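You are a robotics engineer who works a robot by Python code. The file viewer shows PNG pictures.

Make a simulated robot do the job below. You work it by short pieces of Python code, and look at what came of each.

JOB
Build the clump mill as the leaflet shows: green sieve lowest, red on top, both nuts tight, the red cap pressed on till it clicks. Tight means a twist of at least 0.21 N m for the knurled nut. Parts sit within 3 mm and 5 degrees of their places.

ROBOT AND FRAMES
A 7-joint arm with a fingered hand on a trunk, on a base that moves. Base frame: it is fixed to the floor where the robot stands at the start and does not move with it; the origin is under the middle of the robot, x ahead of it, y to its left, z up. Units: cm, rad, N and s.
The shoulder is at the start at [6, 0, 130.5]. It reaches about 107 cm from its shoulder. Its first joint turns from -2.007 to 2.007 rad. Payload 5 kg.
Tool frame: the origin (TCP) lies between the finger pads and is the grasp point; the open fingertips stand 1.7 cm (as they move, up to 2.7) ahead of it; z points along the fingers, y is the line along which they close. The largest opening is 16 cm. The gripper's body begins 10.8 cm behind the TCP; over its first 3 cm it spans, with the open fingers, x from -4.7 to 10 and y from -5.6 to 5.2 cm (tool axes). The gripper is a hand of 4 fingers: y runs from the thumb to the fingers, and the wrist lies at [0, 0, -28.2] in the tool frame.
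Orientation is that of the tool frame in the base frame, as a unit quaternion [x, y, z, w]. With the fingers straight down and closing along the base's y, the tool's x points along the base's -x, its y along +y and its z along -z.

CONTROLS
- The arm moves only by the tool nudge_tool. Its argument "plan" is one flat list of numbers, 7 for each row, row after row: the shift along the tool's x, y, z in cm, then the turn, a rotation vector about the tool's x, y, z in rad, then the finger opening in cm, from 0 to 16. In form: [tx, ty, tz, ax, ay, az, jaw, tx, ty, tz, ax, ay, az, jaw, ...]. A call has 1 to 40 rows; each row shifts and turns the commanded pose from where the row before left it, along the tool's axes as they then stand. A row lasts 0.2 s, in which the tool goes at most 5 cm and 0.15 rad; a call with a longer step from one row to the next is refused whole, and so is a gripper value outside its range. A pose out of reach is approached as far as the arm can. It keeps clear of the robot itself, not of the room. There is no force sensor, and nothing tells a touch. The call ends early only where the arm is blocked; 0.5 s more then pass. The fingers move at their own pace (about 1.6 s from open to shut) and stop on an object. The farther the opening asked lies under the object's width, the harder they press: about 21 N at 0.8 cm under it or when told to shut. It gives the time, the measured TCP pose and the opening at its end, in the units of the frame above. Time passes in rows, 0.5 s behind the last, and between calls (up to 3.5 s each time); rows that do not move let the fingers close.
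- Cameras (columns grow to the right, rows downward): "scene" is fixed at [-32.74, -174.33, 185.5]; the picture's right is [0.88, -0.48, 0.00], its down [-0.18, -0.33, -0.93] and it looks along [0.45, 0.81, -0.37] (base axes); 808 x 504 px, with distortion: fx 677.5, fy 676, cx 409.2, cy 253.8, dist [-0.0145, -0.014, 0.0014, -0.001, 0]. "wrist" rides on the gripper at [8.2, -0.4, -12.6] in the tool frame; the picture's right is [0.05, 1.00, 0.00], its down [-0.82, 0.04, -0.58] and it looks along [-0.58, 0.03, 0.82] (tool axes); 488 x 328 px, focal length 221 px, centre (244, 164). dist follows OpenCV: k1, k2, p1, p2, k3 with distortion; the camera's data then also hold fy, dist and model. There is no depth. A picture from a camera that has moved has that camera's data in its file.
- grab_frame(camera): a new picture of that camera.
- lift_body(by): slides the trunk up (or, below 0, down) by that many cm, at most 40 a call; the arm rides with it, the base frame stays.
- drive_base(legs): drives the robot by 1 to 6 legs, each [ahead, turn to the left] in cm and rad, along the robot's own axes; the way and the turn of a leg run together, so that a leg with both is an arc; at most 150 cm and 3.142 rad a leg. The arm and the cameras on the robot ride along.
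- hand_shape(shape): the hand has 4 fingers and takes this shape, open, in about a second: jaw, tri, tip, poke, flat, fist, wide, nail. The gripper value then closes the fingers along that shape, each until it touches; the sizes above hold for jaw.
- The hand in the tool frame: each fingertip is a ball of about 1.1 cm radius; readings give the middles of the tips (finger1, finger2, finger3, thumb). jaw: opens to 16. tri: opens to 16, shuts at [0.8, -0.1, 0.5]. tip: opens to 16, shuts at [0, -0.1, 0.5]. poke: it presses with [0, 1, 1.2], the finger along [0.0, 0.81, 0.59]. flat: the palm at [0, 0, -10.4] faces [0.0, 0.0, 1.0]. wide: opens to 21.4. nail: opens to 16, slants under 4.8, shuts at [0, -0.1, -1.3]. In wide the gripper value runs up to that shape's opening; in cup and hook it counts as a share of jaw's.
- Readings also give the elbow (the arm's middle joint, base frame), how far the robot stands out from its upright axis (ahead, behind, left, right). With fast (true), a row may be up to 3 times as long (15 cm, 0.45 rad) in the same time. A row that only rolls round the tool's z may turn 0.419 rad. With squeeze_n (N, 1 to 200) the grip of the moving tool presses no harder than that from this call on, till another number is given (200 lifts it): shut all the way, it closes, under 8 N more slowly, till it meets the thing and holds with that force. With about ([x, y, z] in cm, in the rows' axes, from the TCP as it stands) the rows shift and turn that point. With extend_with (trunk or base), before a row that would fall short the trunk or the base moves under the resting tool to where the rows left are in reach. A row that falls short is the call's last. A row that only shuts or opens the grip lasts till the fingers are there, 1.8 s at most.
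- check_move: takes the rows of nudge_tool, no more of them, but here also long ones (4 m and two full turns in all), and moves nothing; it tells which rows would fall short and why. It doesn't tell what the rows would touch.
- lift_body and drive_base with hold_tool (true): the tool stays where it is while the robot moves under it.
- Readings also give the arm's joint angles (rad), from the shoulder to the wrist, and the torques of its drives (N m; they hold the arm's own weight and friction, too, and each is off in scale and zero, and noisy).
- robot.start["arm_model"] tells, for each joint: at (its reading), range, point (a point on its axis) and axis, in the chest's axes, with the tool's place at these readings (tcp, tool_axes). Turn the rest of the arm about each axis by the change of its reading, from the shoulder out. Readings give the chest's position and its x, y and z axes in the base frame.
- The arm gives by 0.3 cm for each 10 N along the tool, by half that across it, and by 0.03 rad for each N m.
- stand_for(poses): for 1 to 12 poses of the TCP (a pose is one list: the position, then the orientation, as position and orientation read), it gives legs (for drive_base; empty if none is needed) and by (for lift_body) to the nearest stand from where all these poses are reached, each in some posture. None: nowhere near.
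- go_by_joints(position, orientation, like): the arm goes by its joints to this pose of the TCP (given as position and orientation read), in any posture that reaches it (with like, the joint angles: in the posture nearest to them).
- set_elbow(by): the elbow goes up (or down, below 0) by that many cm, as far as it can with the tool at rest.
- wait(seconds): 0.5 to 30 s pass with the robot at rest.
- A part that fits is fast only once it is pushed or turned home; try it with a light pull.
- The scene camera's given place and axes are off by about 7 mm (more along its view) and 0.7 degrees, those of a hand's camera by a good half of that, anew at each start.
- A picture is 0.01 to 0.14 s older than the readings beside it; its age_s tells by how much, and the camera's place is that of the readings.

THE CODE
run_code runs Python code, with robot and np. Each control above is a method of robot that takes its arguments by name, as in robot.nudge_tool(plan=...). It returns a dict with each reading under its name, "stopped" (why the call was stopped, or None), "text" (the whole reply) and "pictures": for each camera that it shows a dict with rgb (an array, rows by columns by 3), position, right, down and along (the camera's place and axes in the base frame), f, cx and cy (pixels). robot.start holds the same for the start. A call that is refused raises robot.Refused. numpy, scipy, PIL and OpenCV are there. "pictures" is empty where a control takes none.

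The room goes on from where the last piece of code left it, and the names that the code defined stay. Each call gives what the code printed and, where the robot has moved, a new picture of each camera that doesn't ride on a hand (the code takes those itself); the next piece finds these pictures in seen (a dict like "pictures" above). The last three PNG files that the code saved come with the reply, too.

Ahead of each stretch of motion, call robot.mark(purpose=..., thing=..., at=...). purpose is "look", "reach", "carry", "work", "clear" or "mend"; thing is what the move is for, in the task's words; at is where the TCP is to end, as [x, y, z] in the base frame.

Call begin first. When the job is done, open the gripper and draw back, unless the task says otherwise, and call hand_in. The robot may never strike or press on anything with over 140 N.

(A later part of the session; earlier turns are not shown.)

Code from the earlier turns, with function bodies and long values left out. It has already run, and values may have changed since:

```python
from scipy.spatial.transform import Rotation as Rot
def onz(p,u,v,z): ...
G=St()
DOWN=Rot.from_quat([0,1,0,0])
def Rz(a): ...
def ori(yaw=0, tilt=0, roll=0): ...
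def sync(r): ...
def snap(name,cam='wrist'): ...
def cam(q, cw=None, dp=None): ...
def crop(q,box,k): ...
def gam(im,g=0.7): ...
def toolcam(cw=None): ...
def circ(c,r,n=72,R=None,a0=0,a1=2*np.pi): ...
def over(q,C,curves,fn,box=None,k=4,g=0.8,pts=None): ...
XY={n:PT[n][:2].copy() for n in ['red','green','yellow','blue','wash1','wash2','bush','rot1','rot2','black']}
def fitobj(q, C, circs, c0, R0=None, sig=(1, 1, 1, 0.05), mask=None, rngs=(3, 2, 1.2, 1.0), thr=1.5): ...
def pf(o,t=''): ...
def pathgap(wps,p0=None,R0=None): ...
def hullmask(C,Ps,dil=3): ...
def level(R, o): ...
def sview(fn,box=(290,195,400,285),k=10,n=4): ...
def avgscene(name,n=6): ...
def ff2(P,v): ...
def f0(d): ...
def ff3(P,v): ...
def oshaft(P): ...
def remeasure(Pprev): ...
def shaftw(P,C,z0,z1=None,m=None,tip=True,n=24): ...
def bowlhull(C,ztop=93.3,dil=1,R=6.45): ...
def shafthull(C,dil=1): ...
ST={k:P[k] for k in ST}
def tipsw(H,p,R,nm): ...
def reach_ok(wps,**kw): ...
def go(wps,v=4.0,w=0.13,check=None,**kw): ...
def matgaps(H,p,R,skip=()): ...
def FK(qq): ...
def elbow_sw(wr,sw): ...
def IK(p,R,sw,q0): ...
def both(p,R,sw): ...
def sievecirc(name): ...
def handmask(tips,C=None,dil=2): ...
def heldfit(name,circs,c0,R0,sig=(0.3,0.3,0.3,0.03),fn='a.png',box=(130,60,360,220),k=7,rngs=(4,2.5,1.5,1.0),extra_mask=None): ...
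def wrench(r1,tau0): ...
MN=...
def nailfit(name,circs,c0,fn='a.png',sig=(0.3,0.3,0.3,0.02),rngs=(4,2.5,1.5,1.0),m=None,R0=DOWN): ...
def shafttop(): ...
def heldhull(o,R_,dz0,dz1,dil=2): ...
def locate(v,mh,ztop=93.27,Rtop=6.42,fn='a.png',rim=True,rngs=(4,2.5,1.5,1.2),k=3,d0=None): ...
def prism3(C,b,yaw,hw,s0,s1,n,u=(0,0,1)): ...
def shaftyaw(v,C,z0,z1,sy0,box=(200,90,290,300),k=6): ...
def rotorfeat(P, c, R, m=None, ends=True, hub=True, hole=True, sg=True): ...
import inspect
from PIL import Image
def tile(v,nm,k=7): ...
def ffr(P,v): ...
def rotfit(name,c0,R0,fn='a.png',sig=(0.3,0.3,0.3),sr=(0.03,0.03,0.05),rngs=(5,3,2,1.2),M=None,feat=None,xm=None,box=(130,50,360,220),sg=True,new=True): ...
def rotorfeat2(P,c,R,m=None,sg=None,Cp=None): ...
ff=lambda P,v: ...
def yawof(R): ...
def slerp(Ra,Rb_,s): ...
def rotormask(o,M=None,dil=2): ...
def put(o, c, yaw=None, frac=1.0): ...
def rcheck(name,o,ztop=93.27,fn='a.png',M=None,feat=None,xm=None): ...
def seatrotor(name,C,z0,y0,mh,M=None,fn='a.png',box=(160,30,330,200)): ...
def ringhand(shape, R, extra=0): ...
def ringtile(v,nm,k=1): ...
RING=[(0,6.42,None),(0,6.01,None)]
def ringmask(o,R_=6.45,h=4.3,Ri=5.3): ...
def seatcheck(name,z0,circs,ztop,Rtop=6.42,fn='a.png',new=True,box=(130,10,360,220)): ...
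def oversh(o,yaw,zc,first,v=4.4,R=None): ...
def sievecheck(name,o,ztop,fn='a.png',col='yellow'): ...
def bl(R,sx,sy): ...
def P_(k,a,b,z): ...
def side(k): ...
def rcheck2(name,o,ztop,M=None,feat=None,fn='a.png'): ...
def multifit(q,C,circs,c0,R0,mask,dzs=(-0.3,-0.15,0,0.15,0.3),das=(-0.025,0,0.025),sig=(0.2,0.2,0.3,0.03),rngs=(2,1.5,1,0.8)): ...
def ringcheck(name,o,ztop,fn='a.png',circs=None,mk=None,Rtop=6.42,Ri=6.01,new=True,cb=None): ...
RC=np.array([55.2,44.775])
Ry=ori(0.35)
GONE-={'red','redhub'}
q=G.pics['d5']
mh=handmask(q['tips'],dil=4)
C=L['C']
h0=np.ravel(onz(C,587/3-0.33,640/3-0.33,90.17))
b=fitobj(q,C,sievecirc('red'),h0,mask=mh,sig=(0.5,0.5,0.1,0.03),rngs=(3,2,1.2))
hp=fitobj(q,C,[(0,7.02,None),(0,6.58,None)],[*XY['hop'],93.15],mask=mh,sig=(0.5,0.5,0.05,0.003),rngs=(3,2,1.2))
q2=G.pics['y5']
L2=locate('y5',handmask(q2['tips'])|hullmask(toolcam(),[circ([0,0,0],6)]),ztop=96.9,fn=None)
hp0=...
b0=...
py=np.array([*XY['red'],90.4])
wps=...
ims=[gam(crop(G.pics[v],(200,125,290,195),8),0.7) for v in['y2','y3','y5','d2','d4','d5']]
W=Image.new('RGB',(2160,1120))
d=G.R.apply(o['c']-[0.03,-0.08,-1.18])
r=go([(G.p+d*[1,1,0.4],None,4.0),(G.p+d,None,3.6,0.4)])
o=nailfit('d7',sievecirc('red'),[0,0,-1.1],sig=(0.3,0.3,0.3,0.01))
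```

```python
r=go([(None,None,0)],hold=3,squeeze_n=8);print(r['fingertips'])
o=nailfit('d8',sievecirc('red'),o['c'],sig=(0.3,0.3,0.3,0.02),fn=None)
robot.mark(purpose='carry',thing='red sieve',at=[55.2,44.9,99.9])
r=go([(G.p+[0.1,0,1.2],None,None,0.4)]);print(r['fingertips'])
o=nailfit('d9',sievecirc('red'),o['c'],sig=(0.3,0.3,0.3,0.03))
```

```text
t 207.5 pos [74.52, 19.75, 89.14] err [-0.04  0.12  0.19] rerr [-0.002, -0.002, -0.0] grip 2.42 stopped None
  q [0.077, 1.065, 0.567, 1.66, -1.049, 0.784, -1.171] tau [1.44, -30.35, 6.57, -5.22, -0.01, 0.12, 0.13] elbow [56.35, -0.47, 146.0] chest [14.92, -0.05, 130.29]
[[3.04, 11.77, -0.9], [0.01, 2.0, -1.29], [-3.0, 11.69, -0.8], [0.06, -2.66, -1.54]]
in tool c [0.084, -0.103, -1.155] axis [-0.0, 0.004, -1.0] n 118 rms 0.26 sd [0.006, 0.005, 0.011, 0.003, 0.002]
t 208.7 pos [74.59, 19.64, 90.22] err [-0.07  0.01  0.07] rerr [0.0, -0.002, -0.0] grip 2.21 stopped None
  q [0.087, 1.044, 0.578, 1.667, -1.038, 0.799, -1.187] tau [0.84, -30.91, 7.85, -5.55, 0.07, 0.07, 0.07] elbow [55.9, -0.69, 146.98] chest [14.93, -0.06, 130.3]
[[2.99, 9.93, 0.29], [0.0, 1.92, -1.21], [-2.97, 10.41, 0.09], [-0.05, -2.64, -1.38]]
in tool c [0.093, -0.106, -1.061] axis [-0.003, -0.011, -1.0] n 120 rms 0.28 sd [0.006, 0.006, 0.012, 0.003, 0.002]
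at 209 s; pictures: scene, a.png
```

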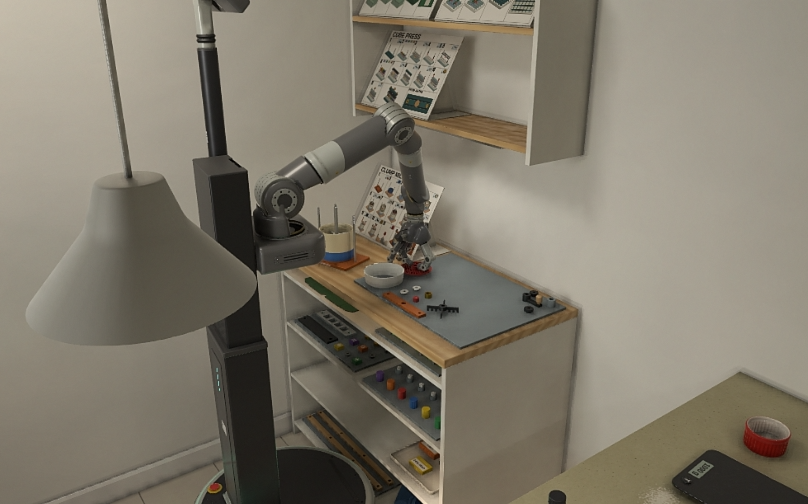

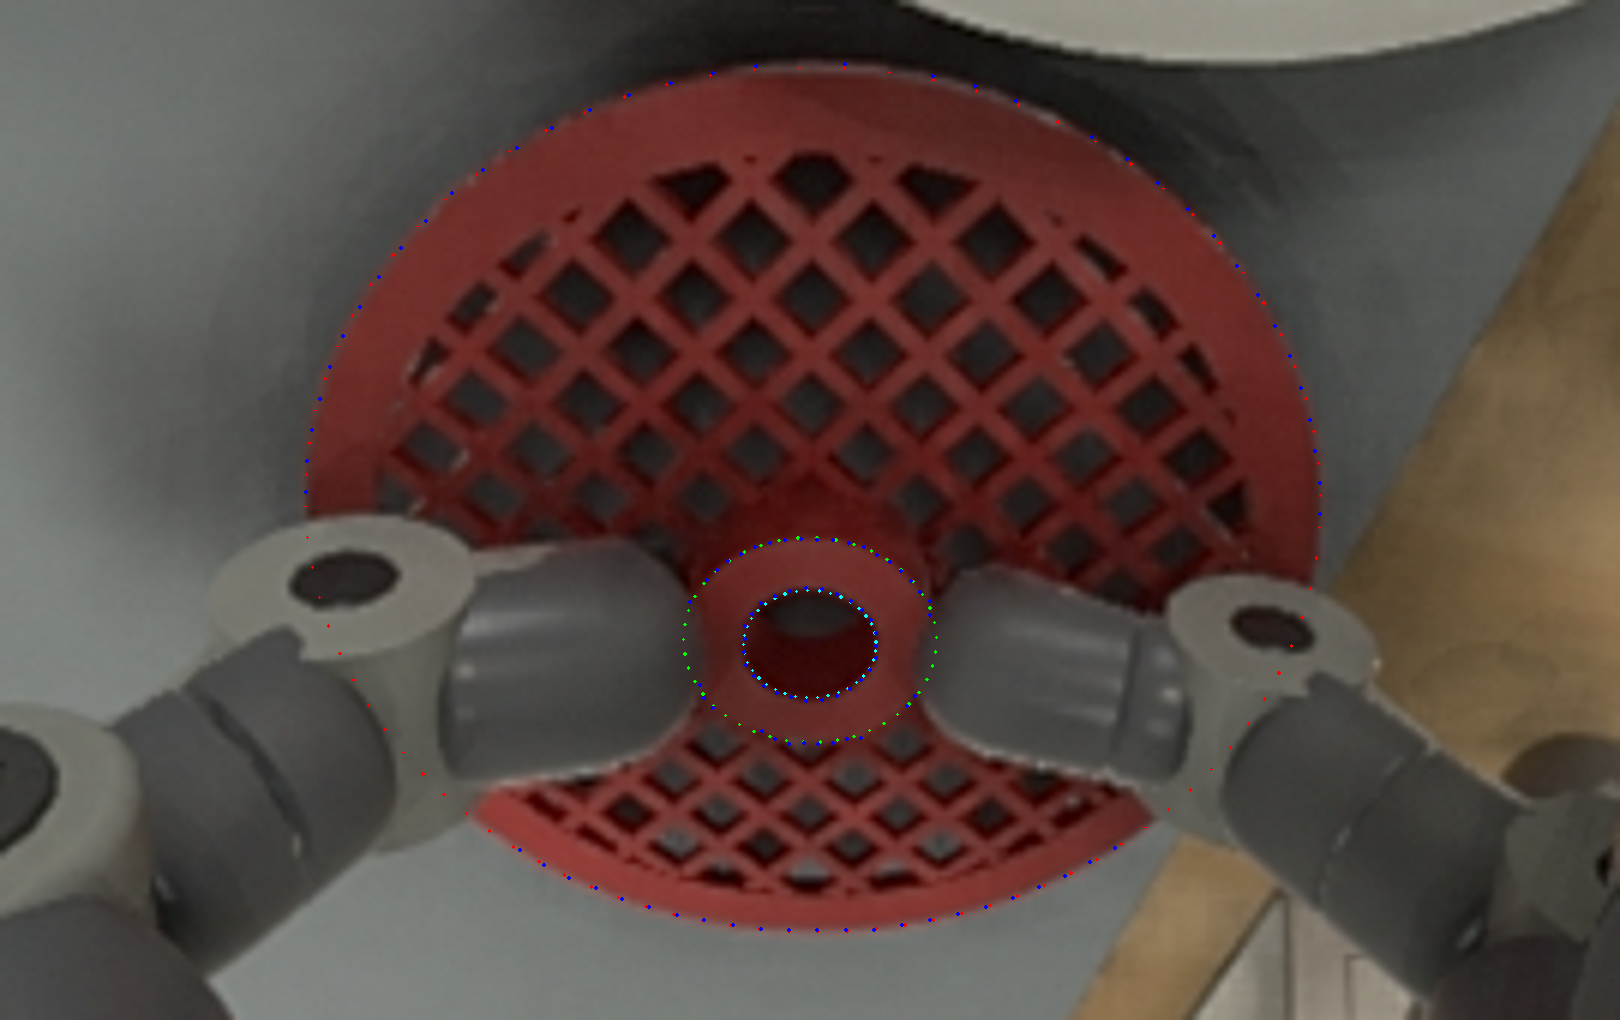

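```python
from scipy.interpolate import PchipInterpolator
def smooth(pts,Rs=None,vmax=2.6,acc=0.35,v0=0.4,v1=0.4,jaws=None,wmax=0.13,**kw):
    # pts: via points (start left out); Rs: orientation at each (None: keep); returns waypoints, one per row
    P=np.array([G.p]+list(pts),float);s=np.r_[0,np.cumsum(np.linalg.norm(np.diff(P,axis=0),axis=1))]
    RR=[G.R]
    for R in (Rs or [None]*len(pts)): RR.append(RR[-1] if R is None else R)
    JJ=[G.jaw]
    for j in (jaws or [None]*len(pts)): JJ.append(JJ[-1] if j is None else j)
    f=PchipInterpolator(s,P);u=np.linspace(0,s[-1],600);X=f(u);a=np.r_[0,np.cumsum(np.linalg.norm(np.diff(X,axis=0),axis=1))]
    out=[];x=0;xs=[]
    while x<a[-1]-1e-6:
        i=min(np.searchsorted(s,np.interp(x+1e-3,a,u))-1,len(s)-2);wr=(RR[i].inv()*RR[i+1]).magnitude()/(s[i+1]-s[i])
        i2=min(np.searchsorted(s,np.interp(x+vmax,a,u))-1,len(s)-2);wr=max(wr,(RR[i2].inv()*RR[i2+1]).magnitude()/(s[i2+1]-s[i2]))
        v=min(vmax,np.sqrt(v0**2+2*acc*x),np.sqrt(v1**2+2*acc*max(0,a[-1]-x-v1)),wmax/max(wr,1e-6));x+=v;xs.append(x)
    xs=np.array(xs)*a[-1]/xs[-1]
    for x in xs:
        uu=np.interp(x,a,u);i=int(np.clip(np.searchsorted(s,uu)-1,0,len(s)-2));t=(uu-s[i])/(s[i+1]-s[i])
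        out.append((f(uu),slerp(RR[i],RR[i+1],t),JJ[i]+(JJ[i+1]-JJ[i])*t))
    return out
def gosm(pts,Rs=None,gap=6.8,quiet=False,**kw):
    sk={k:kw.pop(k) for k in list(kw) if k in('vmax','acc','v0','v1','jaws','wmax')}
    wps=smooth(pts,Rs,**sk);print(len(wps),'rows, shelf',pathgap(wps)[0].min())
    ok,t=reach_ok(wps[1::2]+wps[-1:]);assert ok,t
    return go(wps,v=4.99,w=0.149,check=False,gap=gap,quiet=quiet,**kw)
sync(G.last)
Rl=level(G.R,o);Rl=Rz(-0.6-yawof(Rl*DOWN.inv()))*Rl;pt=np.array([*ST['c'],112.35])-Rl.apply(o['c']);R0_=G.R
pts=[[74.9,19.7,94.5],[71,21.3,103.5],[65,26.5,111.2],pt+[2,-5.5,1.7],pt+[0,-0.2,0.9],pt]
Rs=[R0_,slerp(R0_,Rl,0.3),slerp(R0_,Rl,0.65),Rl,Rl,Rl]
w_=smooth(pts,Rs);print(np.round(np.linalg.norm(np.diff([G.p]+[w[0] for w in w_],axis=0),axis=1),1))
r=gosm(pts,Rs);print(r['fingertips'])
assert r['grip_width']>1.5
GONE|={'red','redhub'}
o,L=sievecheck('d10',o,100.5,col='red')
```

```text
[0.4 0.7 0.9 1.2 1.6 1.9 2.2 2.5 2.6 2.6 2.6 2.6 2.6 2.6 2.6 2.6 2.6 2.6 2.6 2.2 1.9 1.5 1.1 0.6 0.4]
25 rows, shelf 8.7
t 214.0 pos [55.34, 44.73, 111.36] err [-0.   -0.1   0.07] rerr [0.007, 0.006, 0.003] grip 2.21 stopped None
  q [-0.398, 0.654, 0.688, 1.702, -0.791, 1.138, -0.016] tau [1.03, -27.3, 5.98, -8.07, -0.03, -0.04, 0.18] elbow [43.94, 12.39, 159.29] chest [14.93, -0.03, 130.3]
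[[2.99, 9.93, 0.29], [0.0, 1.92, -1.21], [-2.97, 10.41, 0.09], [-0.05, -2.64, -1.38]]
in tool c [0.067, -0.105, -1.038] axis [0.004, -0.014, -1.0] n 108 rms 0.27 sd [0.006, 0.006, 0.012, 0.003, 0.002]
loc n 78 rms 0.28 d [0.054, -0.08, -0.183, -0.002, -0.001, 0.0] sd [0.015, 0.013, 0.053, 0.001, 0.001, 0.002]
hub [55.211, 44.63, 112.319] hole foot [55.215, 44.639, 110.859] axis [-0.003, -0.006, 1.0] tcp [ 55.32  44.68 111.28]
at 214 s; pictures: scene, a.png
```

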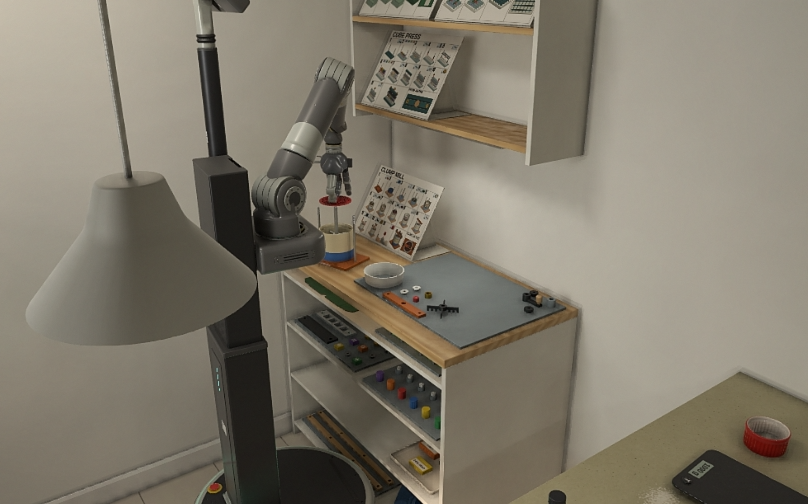

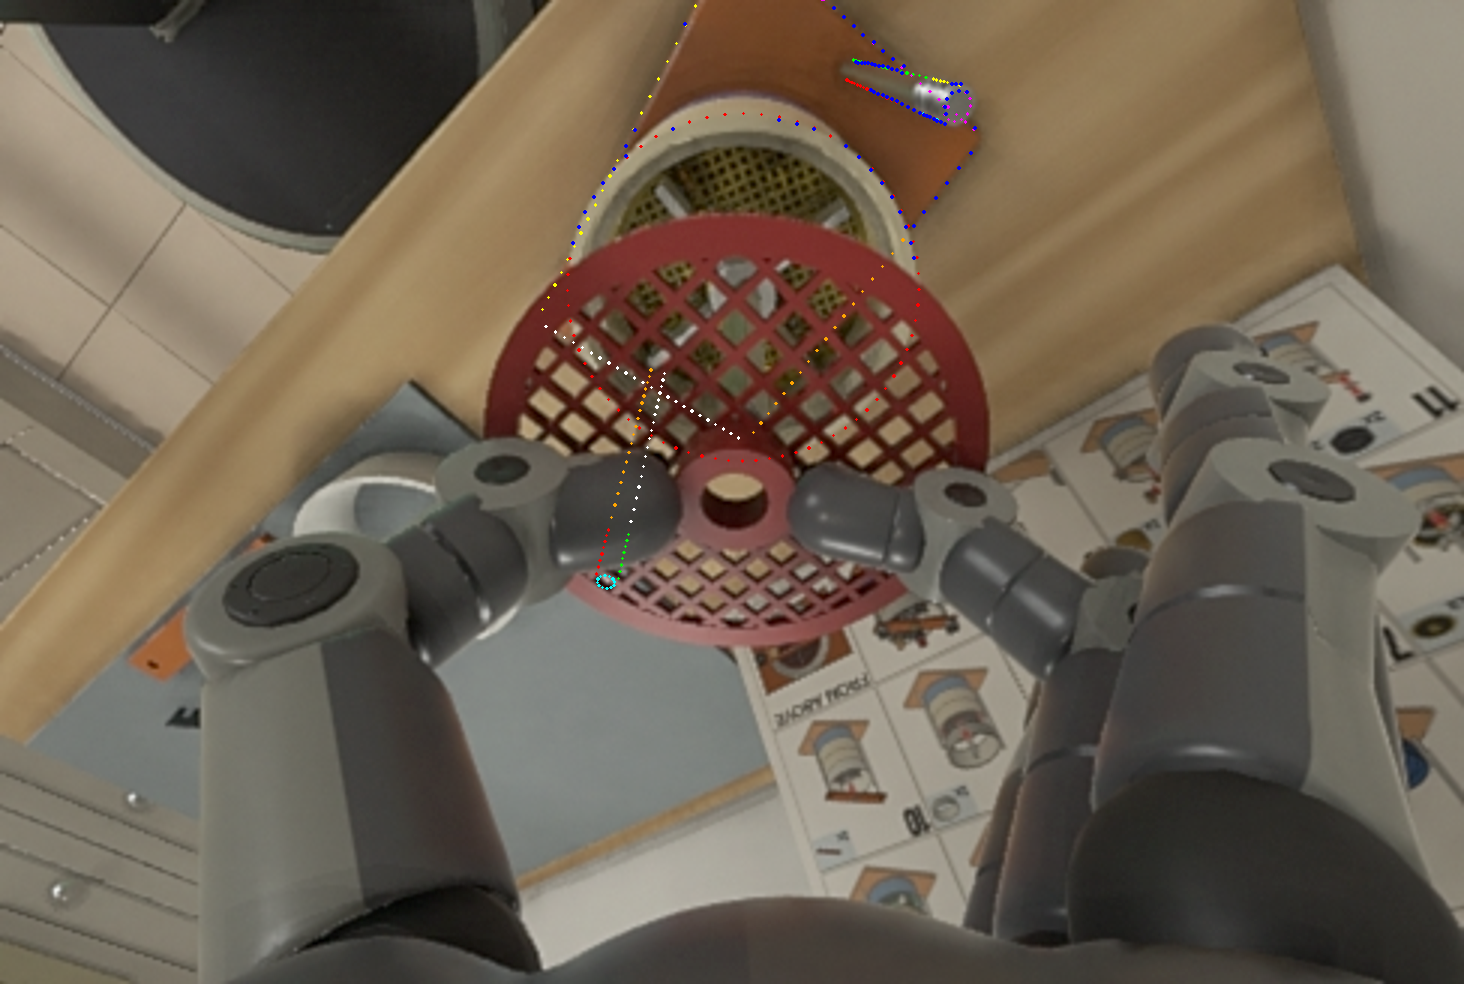

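```python
p1,R1=put(o,[55.21,44.82,110.6],frac=0.5)
r=go([(p1+[0,0,1.2],R1,None),(p1,R1,None,0.4)])
o,L=sievecheck('d11',o,100.5,fn=None,col='red')
def pinzoom(name,o,fn='a.png'):
    q=G.pics[name];T=toolcam();h=ST['top']-(G.p+G.R.apply(o['c']))[2]
    over(q,T,[o['c']+o['R'].apply(circ([0,0,h],0.27,24))],fn,(205,120,285,200),12)
pinzoom('d11',o)
```

```text
t 215.3 pos [55.3, 44.97, 109.78] err [-0.01  0.11  0.22] rerr [-0.006, 0.003, 0.001] grip 2.21 stopped None
  q [-0.417, 0.686, 0.67, 1.695, -0.801, 1.121, 0.003] tau [0.36, -26.45, 5.67, -8.92, -0.14, 0.09, 0.19] elbow [44.5, 13.29, 158.03] chest [14.93, -0.04, 130.3]
in tool c [0.066, -0.108, -1.032] axis [0.006, -0.015, -1.0] n 108 rms 0.28 sd [0.006, 0.006, 0.012, 0.003, 0.002]
loc n 89 rms 0.28 d [-0.188, -0.19, 0.001, -0.001, -0.0, -0.0] sd [0.012, 0.011, 0.028, 0.001, 0.001, 0.001]
hub [55.188, 44.843, 110.71] hole foot [55.189, 44.842, 109.25] axis [-0.001, 0.001, 1.0] tcp [ 55.29  44.88 109.68]
at 215 s; pictures: scene, a.png
```

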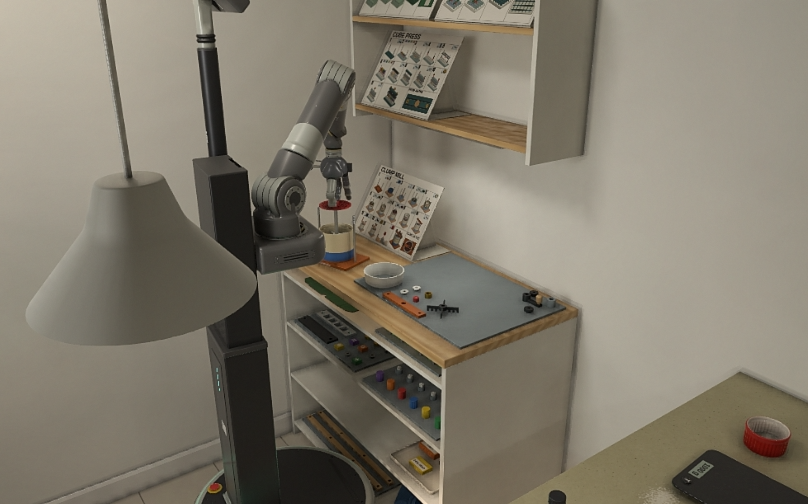

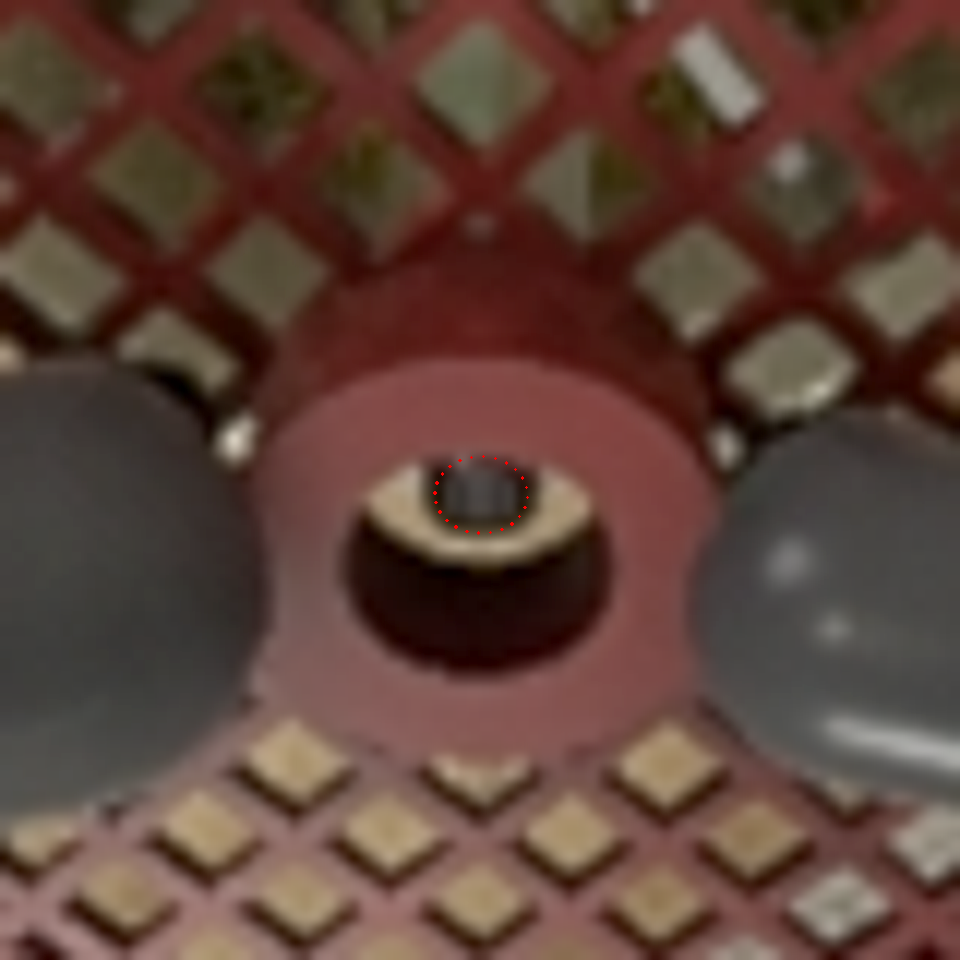

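```python
p0=G.p.copy()
r=go([(p0-[0,0,1.5],None,None,0.38)],quiet=True)
o,L=sievecheck('d12',o,100.5,fn=None,col='red')
assert o['c'][2]>-1.15 and G.p[2]<p0[2]-1.2
p1,R1=put(o,[55.2,44.8,102.25],frac=0.5)
r=go([(p1+[0,0,6.0],R1,None,0.9),(p1+[0,0,1.0],R1,None,1.3),(p1,R1,None,0.5)])
o,L=sievecheck('d13',o,100.5,col='red')
```

```text
in tool c [0.071, -0.109, -1.01] axis [0.009, -0.017, -1.0] n 69 rms 0.34 sd [0.007, 0.008, 0.017, 0.004, 0.003]
loc n 98 rms 0.28 d [0.012, 0.055, -0.073, 0.001, -0.001, -0.003] sd [0.009, 0.009, 0.017, 0.001, 0.001, 0.001]
hub [55.167, 44.912, 109.213] hole foot [55.175, 44.909, 107.753] axis [-0.005, 0.003, 1.0] tcp [ 55.27  44.95 108.2 ]
t 218.5 pos [55.39, 44.77, 101.23] err [ 0.08 -0.07 -0.01] rerr [-0.003, -0.002, 0.002] grip 2.19 stopped None
  q [-0.468, 0.817, 0.592, 1.716, -0.841, 0.949, 0.115] tau [1.17, -29.5, 6.33, -7.21, 0.02, -0.04, 0.2] elbow [47.12, 16.12, 154.66] chest [14.92, -0.05, 130.3]
in tool c [0.107, -0.116, -1.066] axis [0.003, -0.019, -1.0] n 64 rms 0.23 sd [0.006, 0.008, 0.019, 0.003, 0.003]
loc n 113 rms 0.24 d [0.013, -0.104, -0.208, 0.0, 0.001, -0.002] sd [0.004, 0.005, 0.017, 0.001, 0.001, 0.001]
hub [55.225, 44.706, 102.14] hole foot [55.225, 44.711, 100.68] axis [0.0, -0.003, 1.0] tcp [ 55.36  44.73 101.07]
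at 218 s; pictures: scene, a.png
```

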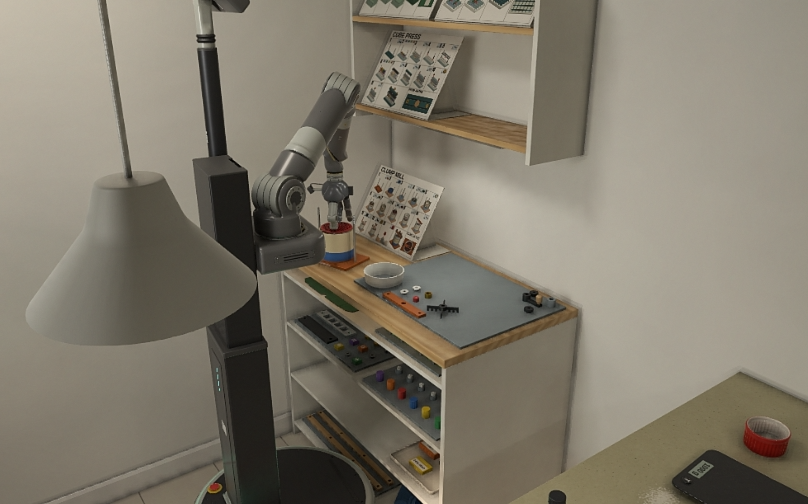

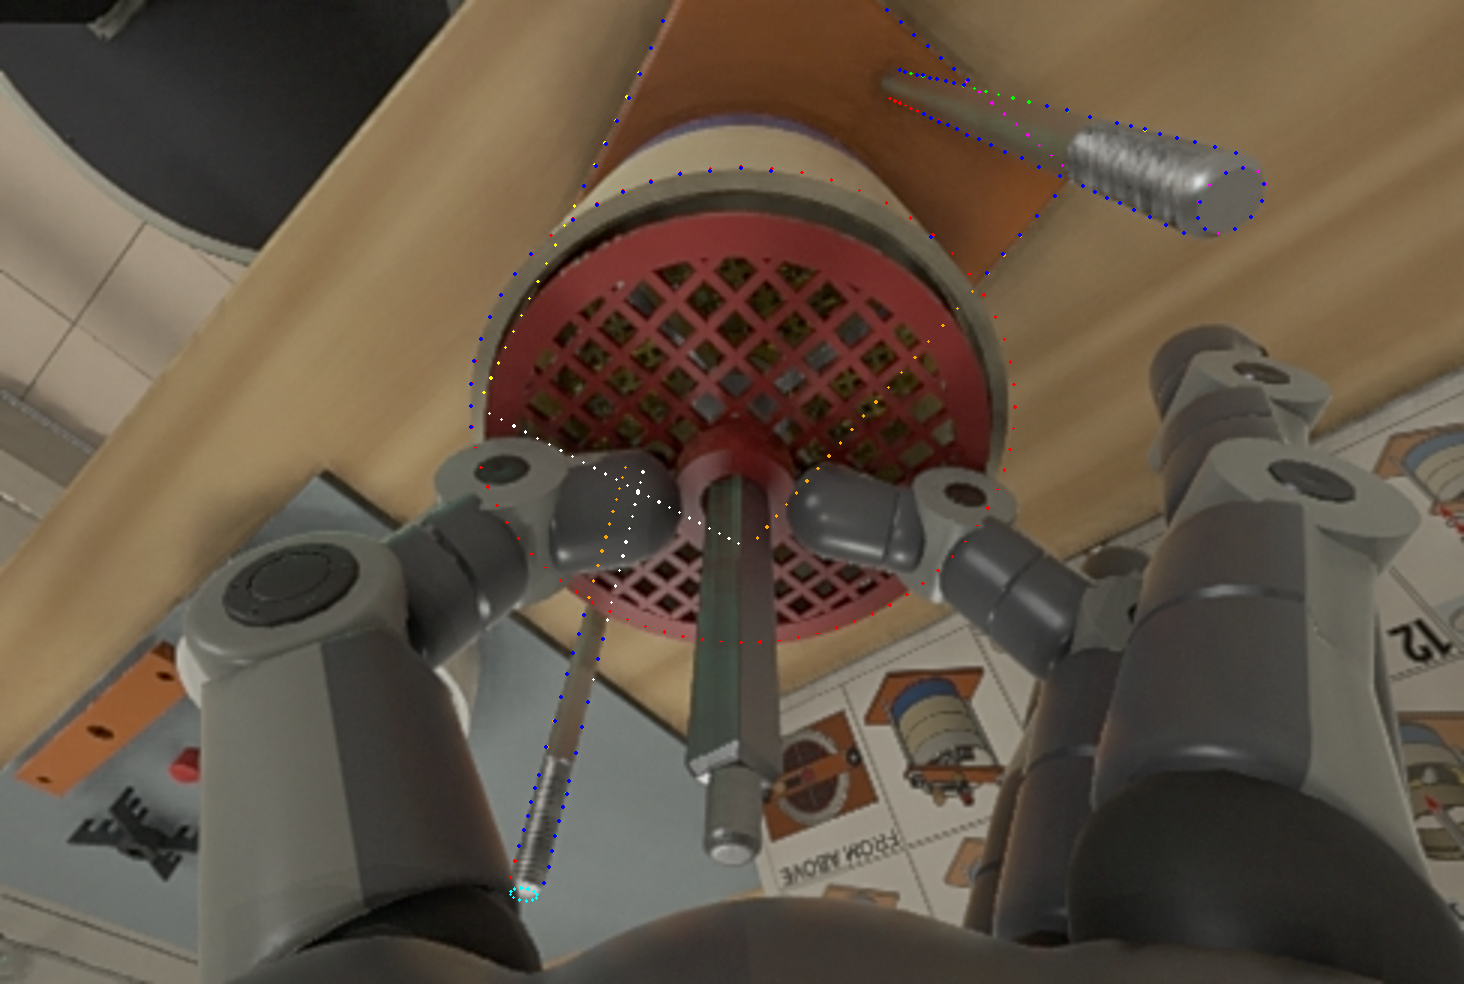

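```python
p1=G.p+[-0.02,0.06,-1.15]
r=go([(p1+[0,0,0.9],None,None),(p1,None,None,0.35)])
o,L=sievecheck('d14',o,100.5,col='red',fn=None)
if (G.p+G.R.apply(o['c']))[2]<101.3:
    robot.mark(purpose='clear',thing='red sieve',at=[57,41,113])
    r=go([(None,None,4.2)])
    b,L=seatcheck('d15',100.85,sievecirc('red'),100.5,box=(110,20,380,250))
    q=G.pics['d15'];b2=fitobj(q,L['C'],RING,[*RC,100.48],mask=handmask(q['tips'],dil=5)|shafthull(L['C'],2),sig=(0.2,0.2,0.3,0.02),rngs=(2,1.5,1));pf(b2,'ring')
```

```text
t 219.7 pos [55.36, 44.84, 100.07] err [0.02 0.05 0.15] rerr [-0.003, -0.001, 0.002] grip 2.19 stopped None
  q [-0.476, 0.834, 0.581, 1.716, -0.846, 0.929, 0.131] tau [0.61, -28.63, 6.02, -8.29, -0.07, -0.13, 0.15] elbow [46.79, 16.1, 153.71] chest [14.92, -0.03, 130.3]
in tool c [0.186, -0.168, -1.332] axis [-0.014, -0.001, -1.0] n 49 rms 0.43 sd [0.007, 0.011, 0.025, 0.008, 0.005]
loc n 99 rms 0.26 d [-0.128, -0.085, 0.284, 0.001, -0.0, -0.002] sd [0.004, 0.005, 0.015, 0.001, 0.001, 0.001]
hub [55.039, 44.778, 101.679] hole foot [55.005, 44.774, 100.219] axis [0.023, 0.003, 1.0] tcp [ 55.27  44.8  100.34]
at 220 s; pictures: scene
```

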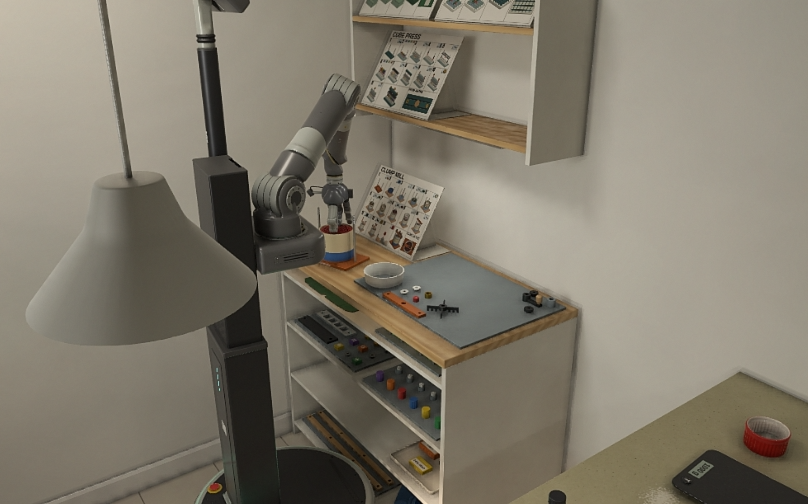

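```python
q=G.pics['d14'];print(G.last['fingertips'])
o0=dict(c=np.array([0.1,-0.115,-1.05]),R=DOWN*Rot.from_rotvec([0,0,0]))
oo=fitobj(q,toolcam(),sievecirc('red'),o0['c'],DOWN,mask=MN|shafthull(cam(q),1),sig=(0.05,0.05,0.1,0.02),rngs=(1.5,1,1));pf(oo)
over(q,toolcam(),oo['curves'],'a.png',(110,20,380,250),6,pts=oo['pts'])
mh=handmask(q['tips'],dil=4)|heldhull(oo,5.9,-1.0,-1.5)
L=locate('d14',mh,ztop=100.5,rim=False,rngs=(2.5,1.5,1.2),fn='b.png');print(G.p,G.p+G.R.apply(oo['c']))
```

```text
[[2.99, 9.93, 0.29], [0.0, 1.92, -1.21], [-2.97, 10.41, 0.09], [-0.05, -2.64, -1.38]]
 c [0.127, -0.116, -1.093] axis [0.006, -0.017, -1.0] n 59 rms 0.35 sd [0.008, 0.01, 0.02, 0.004, 0.003]
loc n 83 rms 0.24 d [-0.138, -0.085, 0.09, -0.0, 0.002, -0.003] sd [0.005, 0.007, 0.025, 0.001, 0.001, 0.001]
[ 55.26  44.8  100.15] [ 55.11  44.79 101.24]
at 220 s; pictures: a.png, b.png
```

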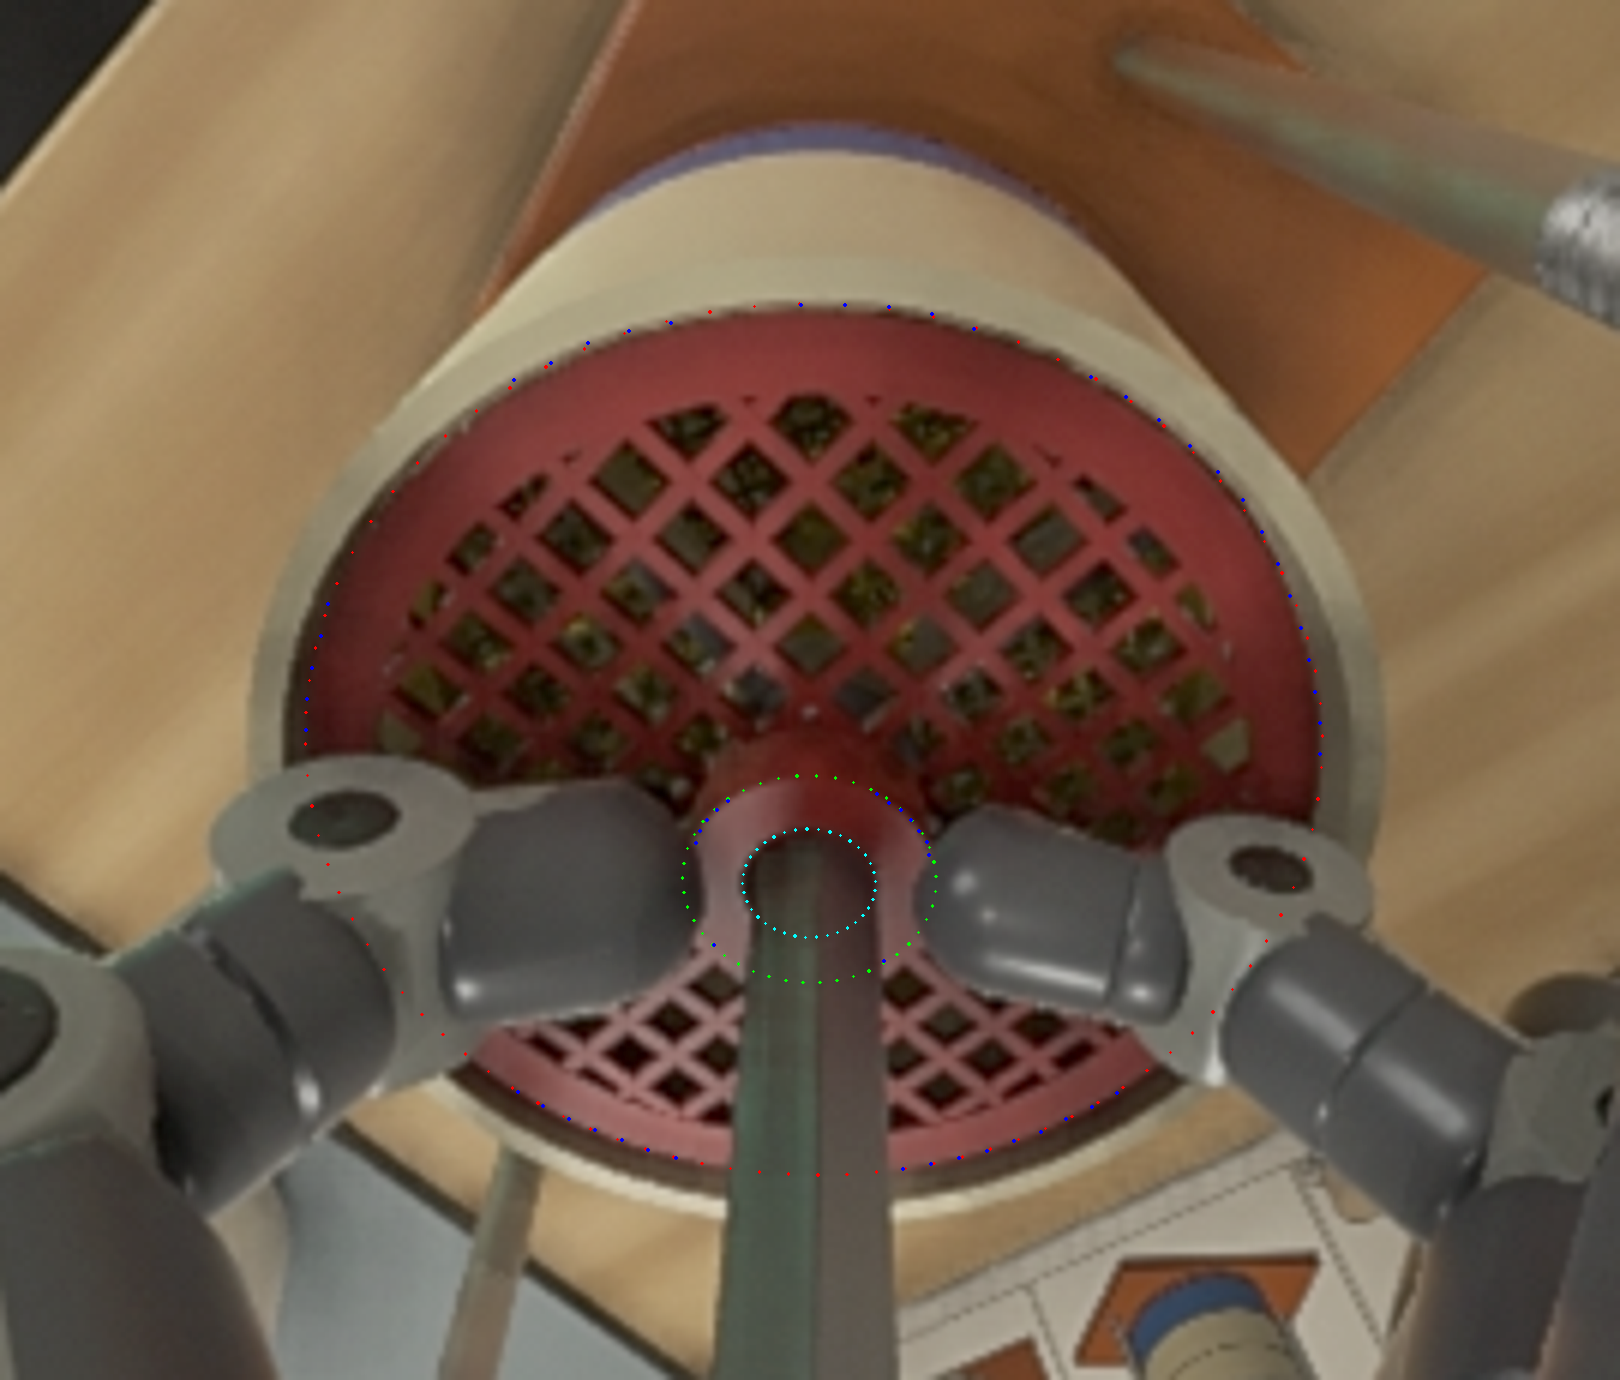

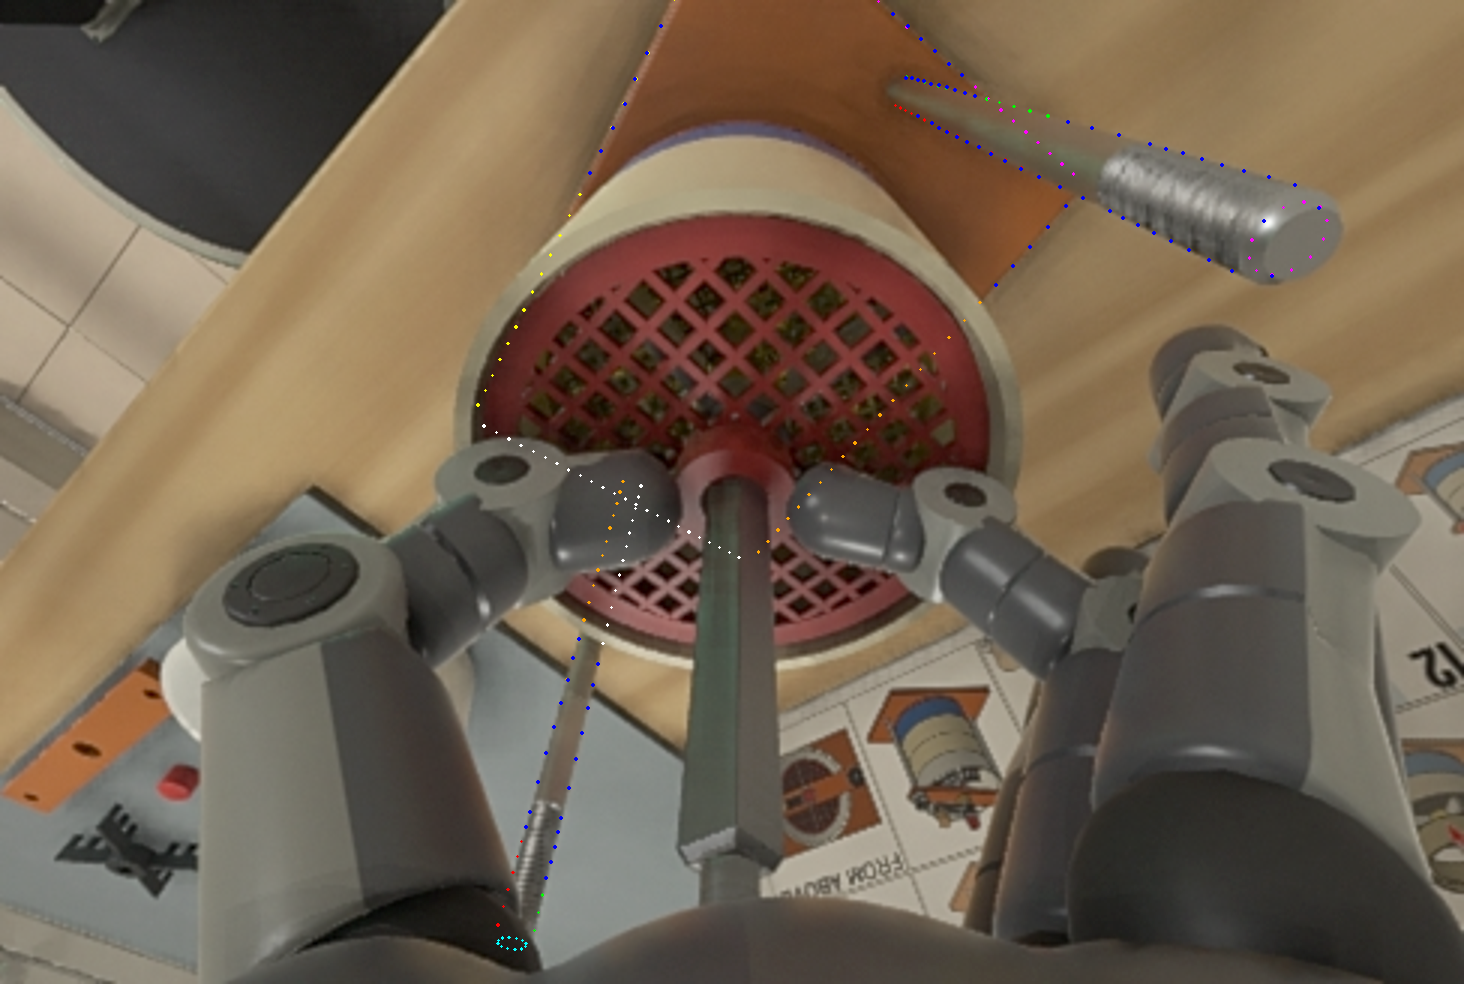

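```python
robot.mark(purpose='clear',thing='red sieve',at=[57,41,113])
r=go([(None,None,4.2)])
q=snap('d15');mh=handmask(q['tips'],dil=5)
L=locate('d15',mh,ztop=100.48,rim=True,rngs=(2.5,1.5,1.2),fn='b.png',d0=np.array([-0.13,-0.085,-0.13,0,0.001,-0.002]))
b=fitobj(q,L['C'],[(-1.06,5.86,None,-2.6,1.0),(0,1.41,None)],[*RC,100.85],mask=mh|shafthull(L['C'],2),sig=(0.1,0.1,0.2,0.02),rngs=(2,1.5,1));pf(b,'red')
b2=fitobj(q,L['C'],RING,[*RC,100.48],mask=mh|shafthull(L['C'],2),sig=(0.2,0.2,0.3,0.02),rngs=(2,1.5,1));pf(b2,'ring')
over(q,L['C'],b['curves']+b2['curves'],'a.png',(110,20,380,250),6,pts=np.r_[b['pts'],b2['pts']])
Ps,im=shaftyaw('d15',L['C'],102,108.3,ST['sy'],box=(205,120,285,300),k=6)
```

```text
t 221.2 pos [55.37, 44.85, 100.05] err [ 0.11  0.05 -0.1 ] rerr [0.001, -0.002, 0.002] grip 4.11 stopped None
  q [-0.476, 0.834, 0.581, 1.716, -0.846, 0.927, 0.131] tau [0.27, -29.05, 5.88, -6.95, -0.17, 0.03, 0.08] elbow [46.79, 16.1, 153.71] chest [14.93, -0.04, 130.3]
loc n 116 rms 0.27 d [-0.127, -0.09, -0.058, 0.002, -0.0, -0.001] sd [0.004, 0.004, 0.01, 0.001, 0.001, 0.001]
red c [55.166, 44.789, 100.722] axis [-0.007, 0.003, 1.0] n 45 rms 0.24 sd [0.017, 0.014, 0.03, 0.004, 0.003]
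ring c [55.198, 44.784, 100.451] axis [0.005, -0.001, 1.0] n 97 rms 0.32 sd [0.006, 0.007, 0.015, 0.003, 0.003]
n 62 rms 0.36 {'c': [55.201, 44.804], 'sy': 1.749, 'hw': 0.495, 'lean': [0.001, 0.003]}
{'c': array([0.07, 0.04]), 'sy': 0.008850786194043034, 'hw': 0.005208667652954902, 'lean': array([0., 0.])}
at 221 s; pictures: scene, b.png, a.png
```

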